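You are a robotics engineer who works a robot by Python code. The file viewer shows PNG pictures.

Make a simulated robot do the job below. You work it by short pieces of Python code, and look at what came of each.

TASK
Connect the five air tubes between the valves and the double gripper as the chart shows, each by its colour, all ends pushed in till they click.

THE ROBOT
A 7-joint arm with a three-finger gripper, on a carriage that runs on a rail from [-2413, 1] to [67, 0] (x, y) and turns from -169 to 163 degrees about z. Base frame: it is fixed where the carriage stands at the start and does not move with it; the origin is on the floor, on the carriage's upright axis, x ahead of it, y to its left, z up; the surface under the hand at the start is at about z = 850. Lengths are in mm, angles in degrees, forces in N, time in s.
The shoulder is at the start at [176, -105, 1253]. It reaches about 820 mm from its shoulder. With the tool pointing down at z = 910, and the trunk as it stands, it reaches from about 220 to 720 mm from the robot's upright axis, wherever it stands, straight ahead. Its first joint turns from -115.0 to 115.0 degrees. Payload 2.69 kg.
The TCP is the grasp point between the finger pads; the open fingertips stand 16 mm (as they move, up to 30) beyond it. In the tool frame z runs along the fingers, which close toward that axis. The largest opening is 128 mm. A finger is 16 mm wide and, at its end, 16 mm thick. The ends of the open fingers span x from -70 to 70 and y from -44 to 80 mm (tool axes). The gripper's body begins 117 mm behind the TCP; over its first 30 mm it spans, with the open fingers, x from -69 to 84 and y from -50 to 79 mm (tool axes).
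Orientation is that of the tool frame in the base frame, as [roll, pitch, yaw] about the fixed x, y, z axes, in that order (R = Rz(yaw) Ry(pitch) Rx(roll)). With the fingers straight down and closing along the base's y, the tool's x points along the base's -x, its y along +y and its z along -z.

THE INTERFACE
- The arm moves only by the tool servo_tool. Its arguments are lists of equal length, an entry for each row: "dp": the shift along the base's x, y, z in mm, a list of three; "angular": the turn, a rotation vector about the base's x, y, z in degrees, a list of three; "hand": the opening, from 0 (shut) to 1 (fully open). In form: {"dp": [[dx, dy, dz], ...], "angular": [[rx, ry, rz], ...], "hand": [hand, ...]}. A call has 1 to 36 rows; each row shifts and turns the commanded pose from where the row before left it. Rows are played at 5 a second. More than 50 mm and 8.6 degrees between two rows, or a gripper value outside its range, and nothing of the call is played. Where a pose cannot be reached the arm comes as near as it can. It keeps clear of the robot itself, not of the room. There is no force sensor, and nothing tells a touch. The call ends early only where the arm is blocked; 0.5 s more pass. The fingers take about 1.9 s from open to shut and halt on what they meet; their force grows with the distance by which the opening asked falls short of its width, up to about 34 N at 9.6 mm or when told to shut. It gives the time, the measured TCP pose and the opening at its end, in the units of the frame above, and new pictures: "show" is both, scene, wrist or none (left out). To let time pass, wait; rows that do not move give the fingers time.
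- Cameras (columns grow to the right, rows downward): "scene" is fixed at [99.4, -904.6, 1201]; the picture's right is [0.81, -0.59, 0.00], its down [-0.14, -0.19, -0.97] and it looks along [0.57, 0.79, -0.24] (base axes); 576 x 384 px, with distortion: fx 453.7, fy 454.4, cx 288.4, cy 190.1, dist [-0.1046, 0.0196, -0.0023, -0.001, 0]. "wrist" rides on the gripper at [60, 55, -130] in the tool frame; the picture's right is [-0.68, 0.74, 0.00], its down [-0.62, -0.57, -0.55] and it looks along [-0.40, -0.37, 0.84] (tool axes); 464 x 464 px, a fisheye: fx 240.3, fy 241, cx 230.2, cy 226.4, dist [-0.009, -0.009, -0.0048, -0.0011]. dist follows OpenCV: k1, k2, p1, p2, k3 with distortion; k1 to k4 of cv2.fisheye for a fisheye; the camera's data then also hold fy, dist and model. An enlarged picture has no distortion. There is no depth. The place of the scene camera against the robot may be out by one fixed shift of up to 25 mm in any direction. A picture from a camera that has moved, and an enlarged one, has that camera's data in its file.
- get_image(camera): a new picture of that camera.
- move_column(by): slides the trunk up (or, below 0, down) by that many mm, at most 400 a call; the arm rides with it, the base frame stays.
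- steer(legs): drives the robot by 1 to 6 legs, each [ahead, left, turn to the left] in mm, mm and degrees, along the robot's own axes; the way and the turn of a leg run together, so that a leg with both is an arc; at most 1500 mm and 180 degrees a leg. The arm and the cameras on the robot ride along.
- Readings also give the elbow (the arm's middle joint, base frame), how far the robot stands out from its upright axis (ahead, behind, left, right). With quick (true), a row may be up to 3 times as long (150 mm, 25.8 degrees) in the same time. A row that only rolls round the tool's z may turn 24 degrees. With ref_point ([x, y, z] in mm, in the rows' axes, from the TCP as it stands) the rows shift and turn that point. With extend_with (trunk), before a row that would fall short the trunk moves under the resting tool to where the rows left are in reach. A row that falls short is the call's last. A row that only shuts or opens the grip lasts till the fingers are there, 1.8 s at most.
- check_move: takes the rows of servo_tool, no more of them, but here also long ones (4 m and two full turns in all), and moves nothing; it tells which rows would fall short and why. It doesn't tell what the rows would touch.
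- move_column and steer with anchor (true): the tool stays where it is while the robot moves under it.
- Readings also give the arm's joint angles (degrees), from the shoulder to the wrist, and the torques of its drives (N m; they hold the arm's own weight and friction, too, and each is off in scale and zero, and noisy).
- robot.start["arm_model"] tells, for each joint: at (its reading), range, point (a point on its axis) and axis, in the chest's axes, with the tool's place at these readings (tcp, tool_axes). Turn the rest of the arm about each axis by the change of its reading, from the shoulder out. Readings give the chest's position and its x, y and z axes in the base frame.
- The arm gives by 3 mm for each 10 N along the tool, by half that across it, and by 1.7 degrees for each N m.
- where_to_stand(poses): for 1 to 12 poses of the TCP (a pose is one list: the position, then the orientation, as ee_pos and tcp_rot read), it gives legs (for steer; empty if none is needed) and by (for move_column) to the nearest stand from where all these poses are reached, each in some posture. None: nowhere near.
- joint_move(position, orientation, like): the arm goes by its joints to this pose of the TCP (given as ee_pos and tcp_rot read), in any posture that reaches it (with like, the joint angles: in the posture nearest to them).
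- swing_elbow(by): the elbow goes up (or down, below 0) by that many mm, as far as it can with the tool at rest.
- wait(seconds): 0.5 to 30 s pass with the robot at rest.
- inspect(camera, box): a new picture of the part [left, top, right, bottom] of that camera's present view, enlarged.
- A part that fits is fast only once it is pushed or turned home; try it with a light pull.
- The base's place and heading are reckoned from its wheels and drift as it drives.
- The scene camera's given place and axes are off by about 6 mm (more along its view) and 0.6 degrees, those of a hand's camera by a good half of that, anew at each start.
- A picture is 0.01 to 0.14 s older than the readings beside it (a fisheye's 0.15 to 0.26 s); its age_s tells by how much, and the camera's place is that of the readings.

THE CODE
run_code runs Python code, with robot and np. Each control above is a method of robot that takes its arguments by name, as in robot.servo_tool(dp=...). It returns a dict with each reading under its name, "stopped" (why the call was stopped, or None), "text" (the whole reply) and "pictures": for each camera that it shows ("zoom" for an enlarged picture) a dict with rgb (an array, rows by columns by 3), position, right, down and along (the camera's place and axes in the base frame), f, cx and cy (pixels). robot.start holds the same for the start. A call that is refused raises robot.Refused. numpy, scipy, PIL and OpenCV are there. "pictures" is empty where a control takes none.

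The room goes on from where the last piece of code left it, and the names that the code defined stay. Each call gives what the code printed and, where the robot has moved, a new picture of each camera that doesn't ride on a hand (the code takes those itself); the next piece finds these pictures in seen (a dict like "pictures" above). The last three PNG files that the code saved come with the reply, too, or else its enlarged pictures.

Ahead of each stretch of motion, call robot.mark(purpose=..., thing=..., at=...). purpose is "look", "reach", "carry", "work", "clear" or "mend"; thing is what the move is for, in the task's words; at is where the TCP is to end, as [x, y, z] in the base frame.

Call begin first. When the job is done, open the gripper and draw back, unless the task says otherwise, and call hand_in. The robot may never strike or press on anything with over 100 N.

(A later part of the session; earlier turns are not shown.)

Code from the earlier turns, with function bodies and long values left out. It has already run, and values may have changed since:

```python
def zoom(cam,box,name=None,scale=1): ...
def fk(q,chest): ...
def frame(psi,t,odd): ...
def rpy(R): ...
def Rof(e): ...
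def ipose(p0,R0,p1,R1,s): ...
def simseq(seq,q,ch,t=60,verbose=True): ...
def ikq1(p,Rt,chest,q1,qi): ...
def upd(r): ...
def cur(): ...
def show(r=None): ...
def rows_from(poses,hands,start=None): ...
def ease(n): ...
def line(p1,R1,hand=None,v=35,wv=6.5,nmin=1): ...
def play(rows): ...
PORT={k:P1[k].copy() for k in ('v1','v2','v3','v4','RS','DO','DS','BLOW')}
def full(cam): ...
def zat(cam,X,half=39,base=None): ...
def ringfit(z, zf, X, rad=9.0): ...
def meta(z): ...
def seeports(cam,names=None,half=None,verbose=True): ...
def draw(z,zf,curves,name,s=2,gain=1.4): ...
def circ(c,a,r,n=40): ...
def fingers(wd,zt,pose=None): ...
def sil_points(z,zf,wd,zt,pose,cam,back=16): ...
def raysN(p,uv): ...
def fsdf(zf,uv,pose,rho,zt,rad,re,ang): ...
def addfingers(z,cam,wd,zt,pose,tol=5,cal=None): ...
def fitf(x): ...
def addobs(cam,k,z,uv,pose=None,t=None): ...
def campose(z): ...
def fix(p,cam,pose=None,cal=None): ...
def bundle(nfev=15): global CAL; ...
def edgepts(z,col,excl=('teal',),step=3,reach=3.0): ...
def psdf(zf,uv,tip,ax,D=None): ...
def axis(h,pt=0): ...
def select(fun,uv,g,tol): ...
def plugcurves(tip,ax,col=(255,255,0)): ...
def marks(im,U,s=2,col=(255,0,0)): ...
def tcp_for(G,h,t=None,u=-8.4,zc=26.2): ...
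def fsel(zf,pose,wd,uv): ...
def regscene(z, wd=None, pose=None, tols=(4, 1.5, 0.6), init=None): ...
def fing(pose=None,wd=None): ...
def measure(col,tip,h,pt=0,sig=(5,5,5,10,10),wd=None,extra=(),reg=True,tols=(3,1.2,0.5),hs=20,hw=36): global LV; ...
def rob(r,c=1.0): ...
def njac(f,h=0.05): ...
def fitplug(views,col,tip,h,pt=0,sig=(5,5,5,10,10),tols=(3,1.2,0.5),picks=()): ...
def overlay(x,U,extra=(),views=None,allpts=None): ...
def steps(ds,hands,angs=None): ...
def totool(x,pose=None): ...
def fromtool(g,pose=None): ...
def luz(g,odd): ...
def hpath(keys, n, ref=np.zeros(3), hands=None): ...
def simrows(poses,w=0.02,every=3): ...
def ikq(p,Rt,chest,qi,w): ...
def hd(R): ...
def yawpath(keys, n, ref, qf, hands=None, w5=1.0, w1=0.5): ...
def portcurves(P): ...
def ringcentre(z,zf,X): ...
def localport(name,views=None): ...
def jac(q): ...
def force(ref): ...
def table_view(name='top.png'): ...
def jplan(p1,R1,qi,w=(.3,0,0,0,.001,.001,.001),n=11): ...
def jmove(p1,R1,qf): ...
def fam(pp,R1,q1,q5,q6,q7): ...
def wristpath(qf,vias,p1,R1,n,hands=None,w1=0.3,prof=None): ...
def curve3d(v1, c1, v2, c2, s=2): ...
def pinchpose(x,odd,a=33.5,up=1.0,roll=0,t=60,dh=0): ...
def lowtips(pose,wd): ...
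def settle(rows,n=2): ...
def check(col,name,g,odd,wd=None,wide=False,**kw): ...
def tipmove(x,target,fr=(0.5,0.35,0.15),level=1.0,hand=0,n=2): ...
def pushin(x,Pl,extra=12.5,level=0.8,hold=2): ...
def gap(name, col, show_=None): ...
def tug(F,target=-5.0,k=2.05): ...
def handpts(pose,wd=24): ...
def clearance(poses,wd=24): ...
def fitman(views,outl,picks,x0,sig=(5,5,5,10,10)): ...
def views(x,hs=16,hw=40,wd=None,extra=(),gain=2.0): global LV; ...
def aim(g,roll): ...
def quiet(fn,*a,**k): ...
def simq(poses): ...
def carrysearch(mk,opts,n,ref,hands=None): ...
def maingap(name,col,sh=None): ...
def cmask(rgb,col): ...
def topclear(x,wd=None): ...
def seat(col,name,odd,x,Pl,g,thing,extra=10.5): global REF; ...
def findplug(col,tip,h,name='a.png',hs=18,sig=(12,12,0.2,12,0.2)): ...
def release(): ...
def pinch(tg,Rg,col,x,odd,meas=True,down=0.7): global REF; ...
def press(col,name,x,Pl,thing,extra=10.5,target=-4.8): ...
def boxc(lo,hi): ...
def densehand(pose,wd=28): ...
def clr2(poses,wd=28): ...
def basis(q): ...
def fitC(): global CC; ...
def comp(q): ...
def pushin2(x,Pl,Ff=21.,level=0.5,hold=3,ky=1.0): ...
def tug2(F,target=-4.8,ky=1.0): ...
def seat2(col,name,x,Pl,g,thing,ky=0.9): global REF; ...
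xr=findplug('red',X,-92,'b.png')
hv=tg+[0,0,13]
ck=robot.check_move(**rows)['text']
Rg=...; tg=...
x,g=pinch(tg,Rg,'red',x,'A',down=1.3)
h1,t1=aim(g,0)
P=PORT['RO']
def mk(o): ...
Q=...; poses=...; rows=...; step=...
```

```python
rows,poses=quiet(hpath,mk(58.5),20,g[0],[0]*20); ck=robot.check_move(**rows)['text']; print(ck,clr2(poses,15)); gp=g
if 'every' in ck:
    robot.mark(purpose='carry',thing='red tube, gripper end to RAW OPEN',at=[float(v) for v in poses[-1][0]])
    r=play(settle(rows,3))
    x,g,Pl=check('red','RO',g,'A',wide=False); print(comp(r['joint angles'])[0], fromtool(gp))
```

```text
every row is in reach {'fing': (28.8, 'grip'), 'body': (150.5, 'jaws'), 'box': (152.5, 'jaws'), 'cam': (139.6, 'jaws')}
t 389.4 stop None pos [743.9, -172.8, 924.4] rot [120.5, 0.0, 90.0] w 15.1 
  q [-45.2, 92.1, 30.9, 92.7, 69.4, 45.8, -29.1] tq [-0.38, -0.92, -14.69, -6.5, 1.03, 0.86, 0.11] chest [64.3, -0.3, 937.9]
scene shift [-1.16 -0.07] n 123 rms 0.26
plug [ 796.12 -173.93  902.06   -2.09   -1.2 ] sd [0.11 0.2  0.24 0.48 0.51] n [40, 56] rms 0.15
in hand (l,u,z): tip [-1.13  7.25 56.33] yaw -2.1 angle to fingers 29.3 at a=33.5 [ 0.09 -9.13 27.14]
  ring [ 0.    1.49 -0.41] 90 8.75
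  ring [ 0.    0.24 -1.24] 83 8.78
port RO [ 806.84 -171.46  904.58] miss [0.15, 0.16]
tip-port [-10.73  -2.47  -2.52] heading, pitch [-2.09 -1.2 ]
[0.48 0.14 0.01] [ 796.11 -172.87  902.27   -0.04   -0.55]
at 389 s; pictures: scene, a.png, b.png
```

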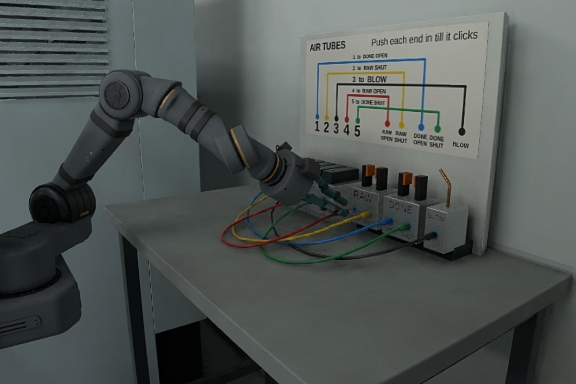

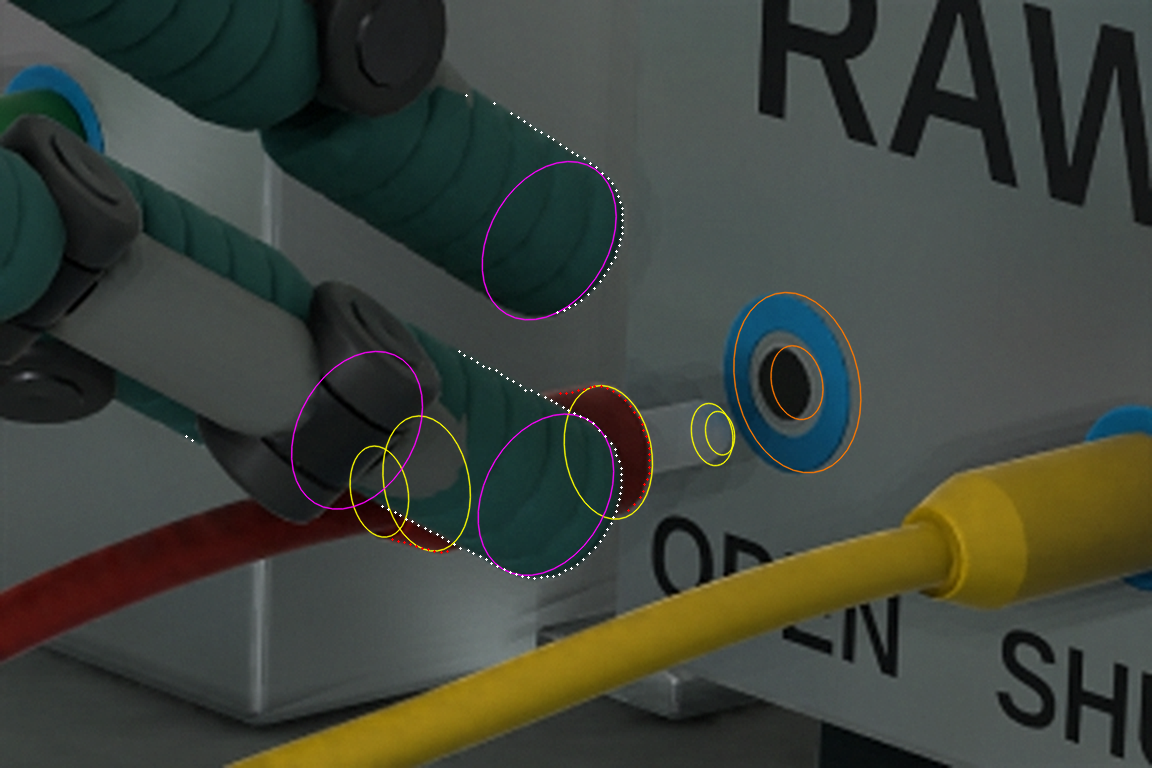

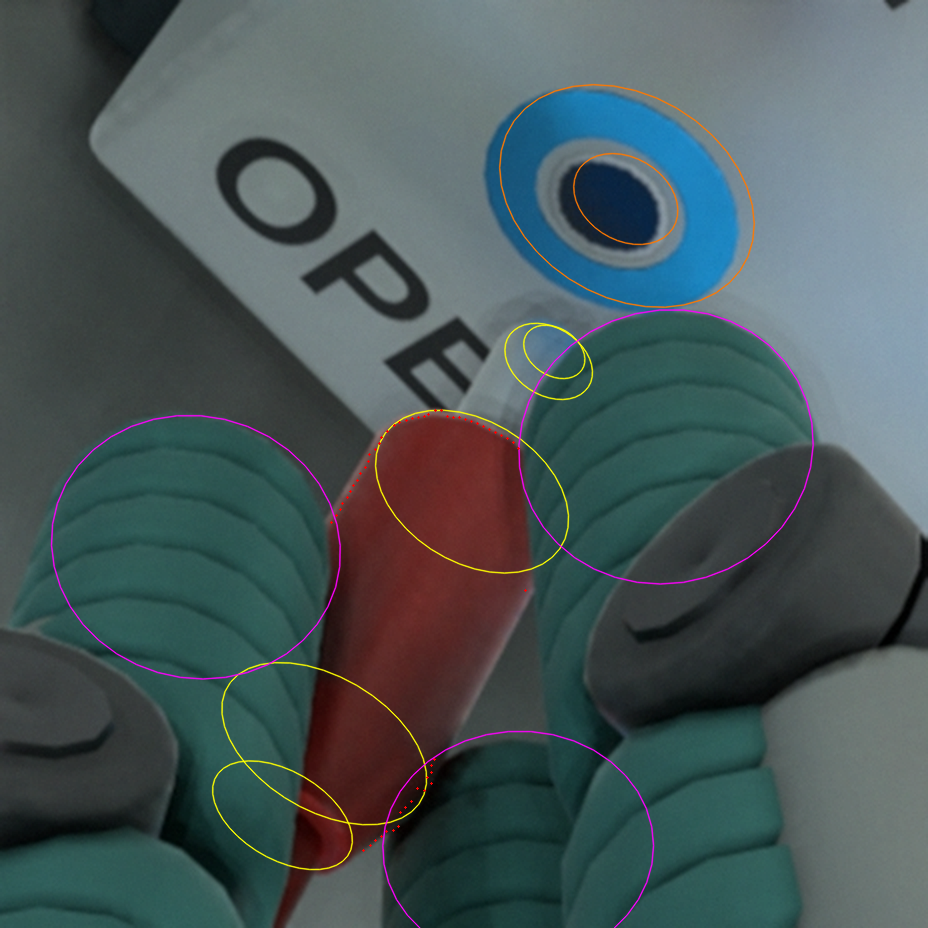

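```python
x,g,Pl,F=seat2('red','RO',x+[0,0.2,0.1,0.7,0.3],Pl,g,'red tube into RAW OPEN',ky=0.8)
```

```text
t 392.7 stop None pos [753.5, -173.3, 925.1] rot [119.7, 0.1, 91.3] w 15.1 
  q [-44.3, 90.8, 32.2, 90.8, 69.3, 47.2, -29.9] tq [-0.82, -0.82, -14.93, -6.41, 1.14, 0.79, 0.06] chest [64.2, -0.2, 937.9]
scene shift [-0.32 -1.24] n 118 rms 0.26
plug [ 805.95 -173.29  903.5    -0.7    -0.6 ] sd [0.12 0.2  0.26 0.46 0.56] n [36, 55] rms 0.10
in hand (l,u,z): tip [-1.14  7.22 56.26] yaw -2.0 angle to fingers 29.1 at a=33.5 [ 0.03 -9.06 27.  ]
  ring [ 0.    0.4  -1.49] 79 8.77
  ring [ 0.   -0.99 -2.38] 49 8.82
port RO [ 806.76 -172.64  903.55] miss [0.14, 0.14]
tip-port [-0.81 -0.64 -0.05] heading, pitch [-0.7 -0.6]
top finger clear 3.45
[[1.0, 0.6, 0.0], [2.8, 0.0, 0.0], [3.7, 0.0, 0.0], [4.2, 0.7, 0.0], [4.2, 0.5, 0.0], [3.7, 0.1, 0.0], [2.8, 0.7, 0.0], [1.8, 0.4, 0.0]]
t 395.1 stop None pos [768.1, -173.0, 927.4] rot [119.9, 0.3, 91.4] w 15.1 
  q [-42.4, 86.9, 33.6, 88.3, 68.5, 45.4, -26.9] tq [-3.91, -6.08, -14.89, -9.23, 2.6, 1.75, 0.07] chest [61.7, 0.3, 938.1]
push force (N) [17.6  0.3 -1.1]
tip by hand pose [13.72 -0.33  2.07] gap pressed [(-0.92, 0.49), (0.23, 1.4), (2.83, 0.77), (2.98, 0.79), (3.53, 0.54)]
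scene shift [-0.68  0.47] n 171 rms 0.28
at 395 s; pictures: scene, a.png, b.png
```

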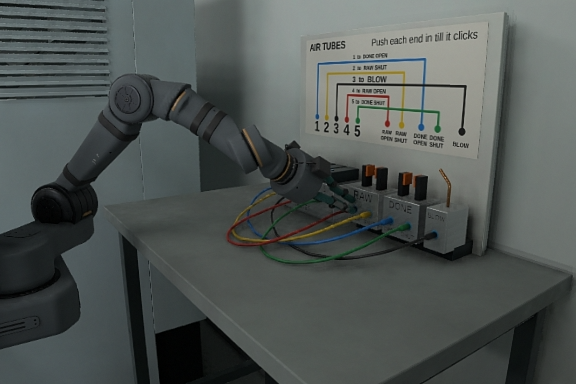

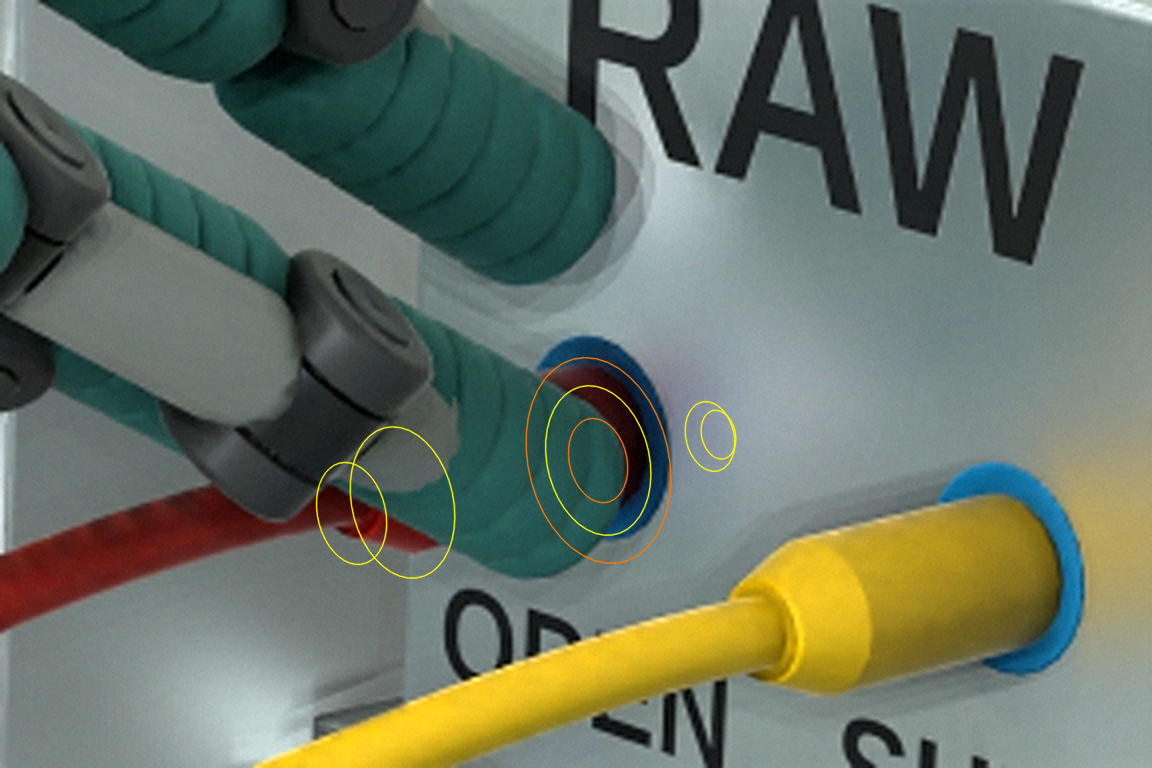

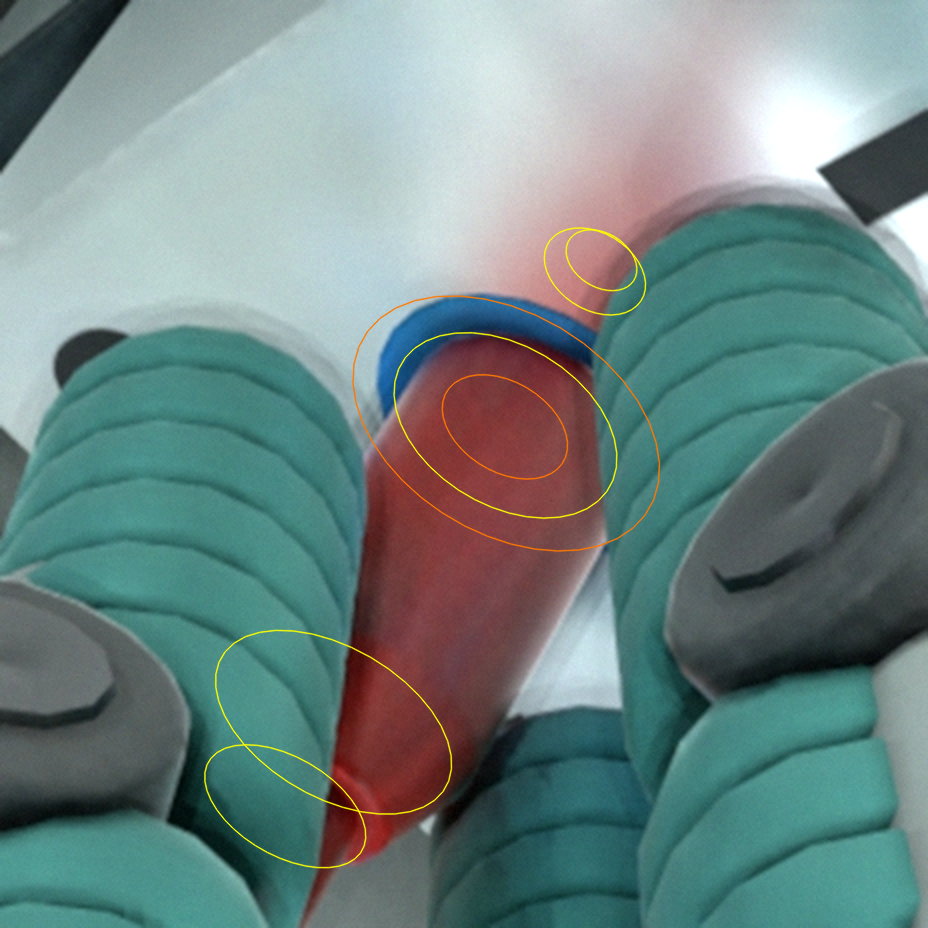

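```python
F=tug2(F,target=-6.0,ky=0.8); z=zat('wrist',Pl,22); draw(z,fix(z,'wrist'),[],'c.png',gain=2.4); print(fromtool(g)[:3]-Pl, gap('RO','red'))
```

```text
t 398.3 stop None pos [769.1, -172.7, 926.4] rot [118.9, 0.2, 91.6] w 15.1 
  q [-43.4, 88.6, 33.7, 88.7, 70.2, 46.4, -29.4] tq [-1.07, -0.41, -14.65, -5.36, 0.56, 0.87, 0.04] chest [64.7, -1.4, 937.6]
push force (N) [-4.5  1.5 -0.2]
[15.09  0.21  1.99] [(-1.22, 0.47), (-0.92, 0.49), (0.23, 1.29), (1.88, 0.47), (1.98, 0.47), (2.83, 0.68), (3.58, 0.6)]
at 399 s; pictures: scene, c.png
```

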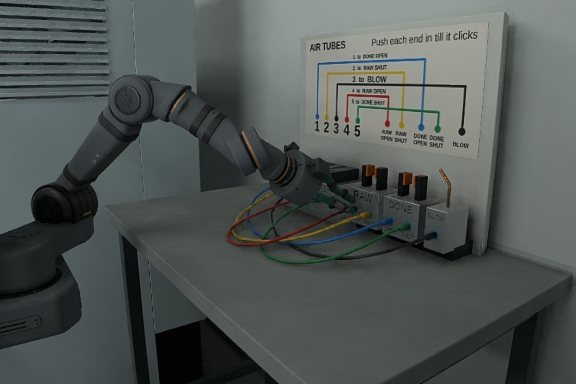

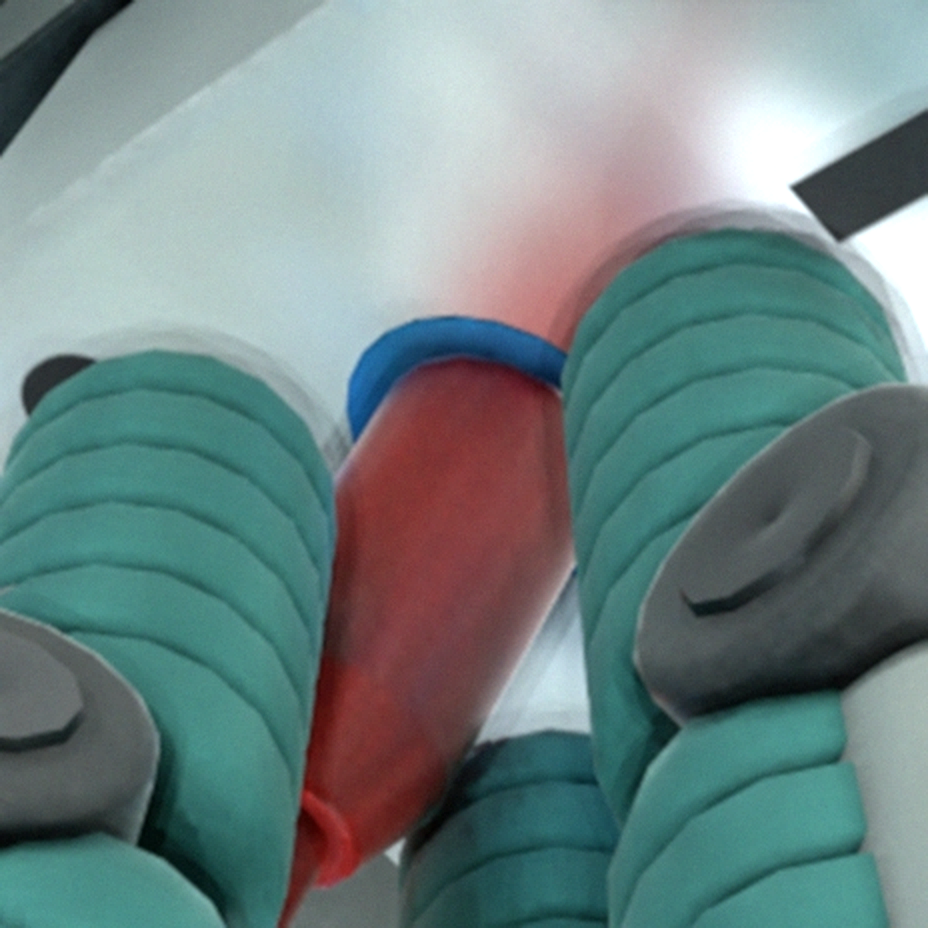

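```python
ds=[[0,0,0],[-4,0,5],[-9,0,18],[-14,0,28],[-20,0,32],[-24,0,30],[-22,0,22],[-14,0,12],[-5,0,4]]
rows=settle(steps(ds,[22/128,22/128,0.22,0.28,0.45,0.65,0.85,1,1]),2); ck=robot.check_move(**rows)['text']; print(ck)
if 'every' in ck:
    robot.mark(purpose='clear',thing='red tube at RAW OPEN',at=[float(v) for v in cur()[0]+np.sum(ds,0)])
    play(rows)
    for n,c in (('v1','blu'),('v2','yel'),('v3','blk'),('v4','red'),('v5','grn'),('RO','red'),('RS','yel'),('DO','blu'),('DS','grn'),('BLOW','blk')): print(n,c,gap(n,c))
    z=zat('scene',np.array([790,25,905.]),27); draw(z,fix(z,'scene'),[],'a.png',gain=1.8)
    z=zat('scene',np.array([795,-295,910.]),38); draw(z,fix(z,'scene'),[],'b.png',gain=1.8)
    z=zoom('scene',[205,10,535,280]); draw(z,fix(z,'scene'),[],'c.png',gain=1.4)
```

```text
every row is in reach
t 403.6 stop None pos [653.8, -172.4, 1078.0] rot [119.1, 0.2, 91.8] w 127.8 
  q [-33.4, 93.2, 7.5, 92.1, 42.1, 71.2, -14.3] tq [-0.18, -1.15, -9.44, -6.86, 1.52, 0.44, 0.03] chest [65.2, -0.5, 939.0]
v1 blu [(-1.38, 1.27), (0.03, 3.82)]
v2 yel [(-1.38, 1.51), (0.13, 3.58)]
v3 blk [(0.13, 4.68)]
v4 red [(0.23, 3.77)]
v5 grn [(0.03, 3.71)]
RO red [(0.23, 3.76)]
RS yel [(0.03, 3.41)]
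DO blu [(-0.12, 1.58), (1.33, 0.9)]
DS grn [(0.08, 3.35)]
BLOW blk [(0.28, 2.75)]
at 404 s; pictures: scene, a.png, b.png, c.png
```

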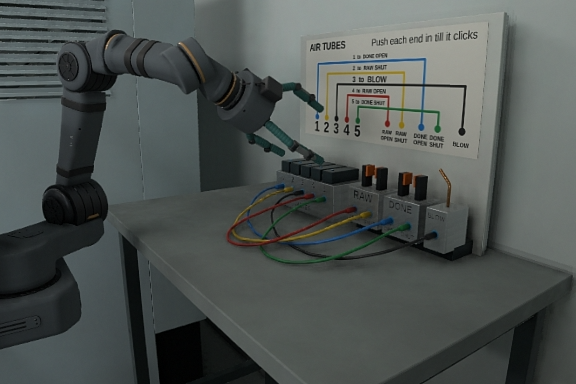

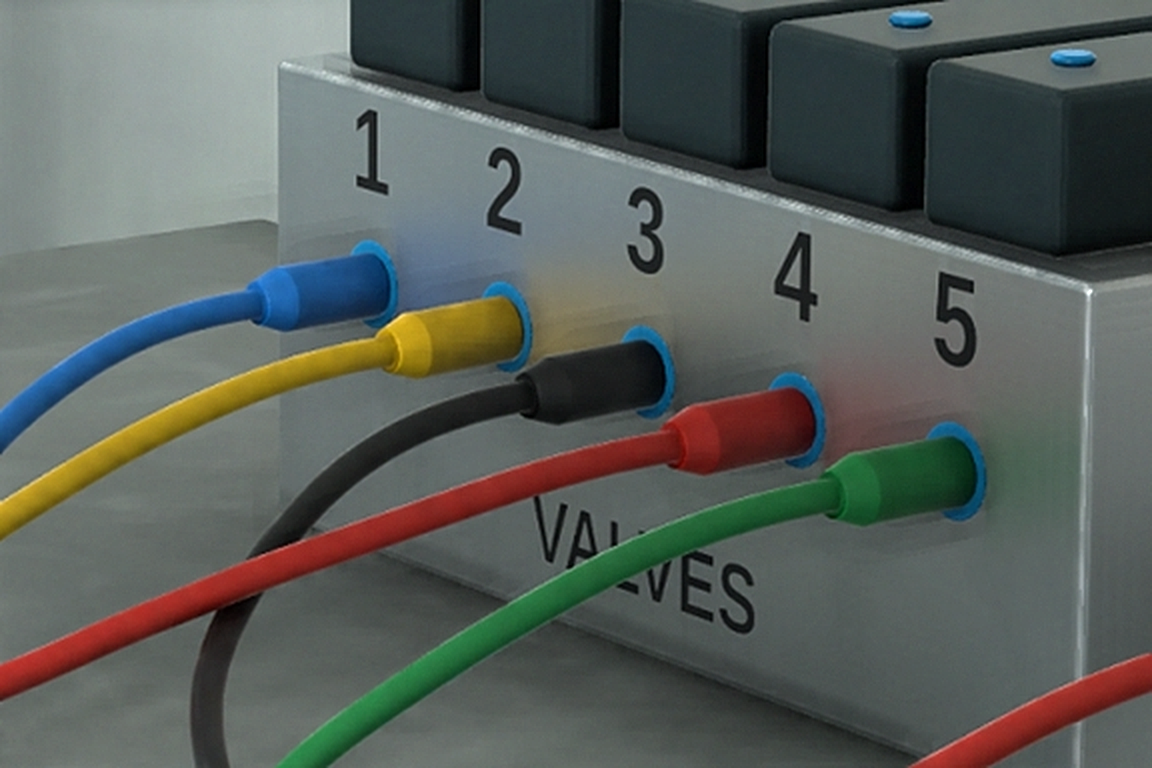

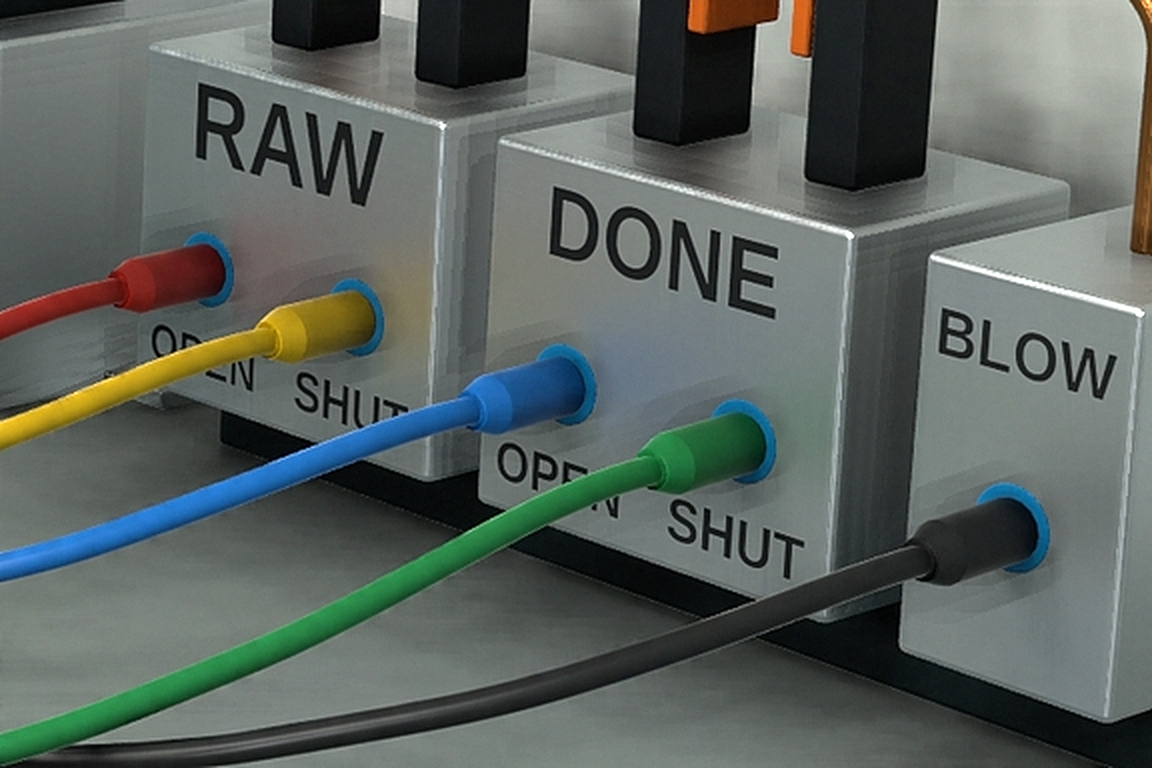

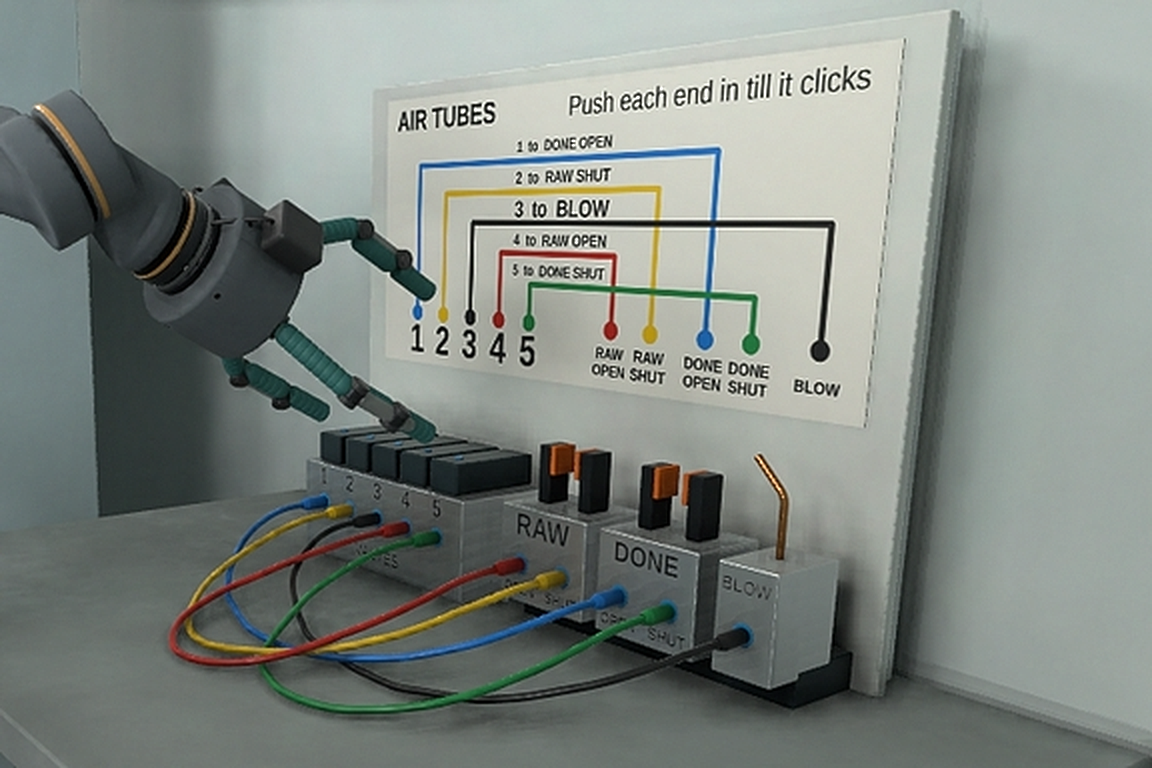

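Request:
hand_in()

```text
Handed in.
```

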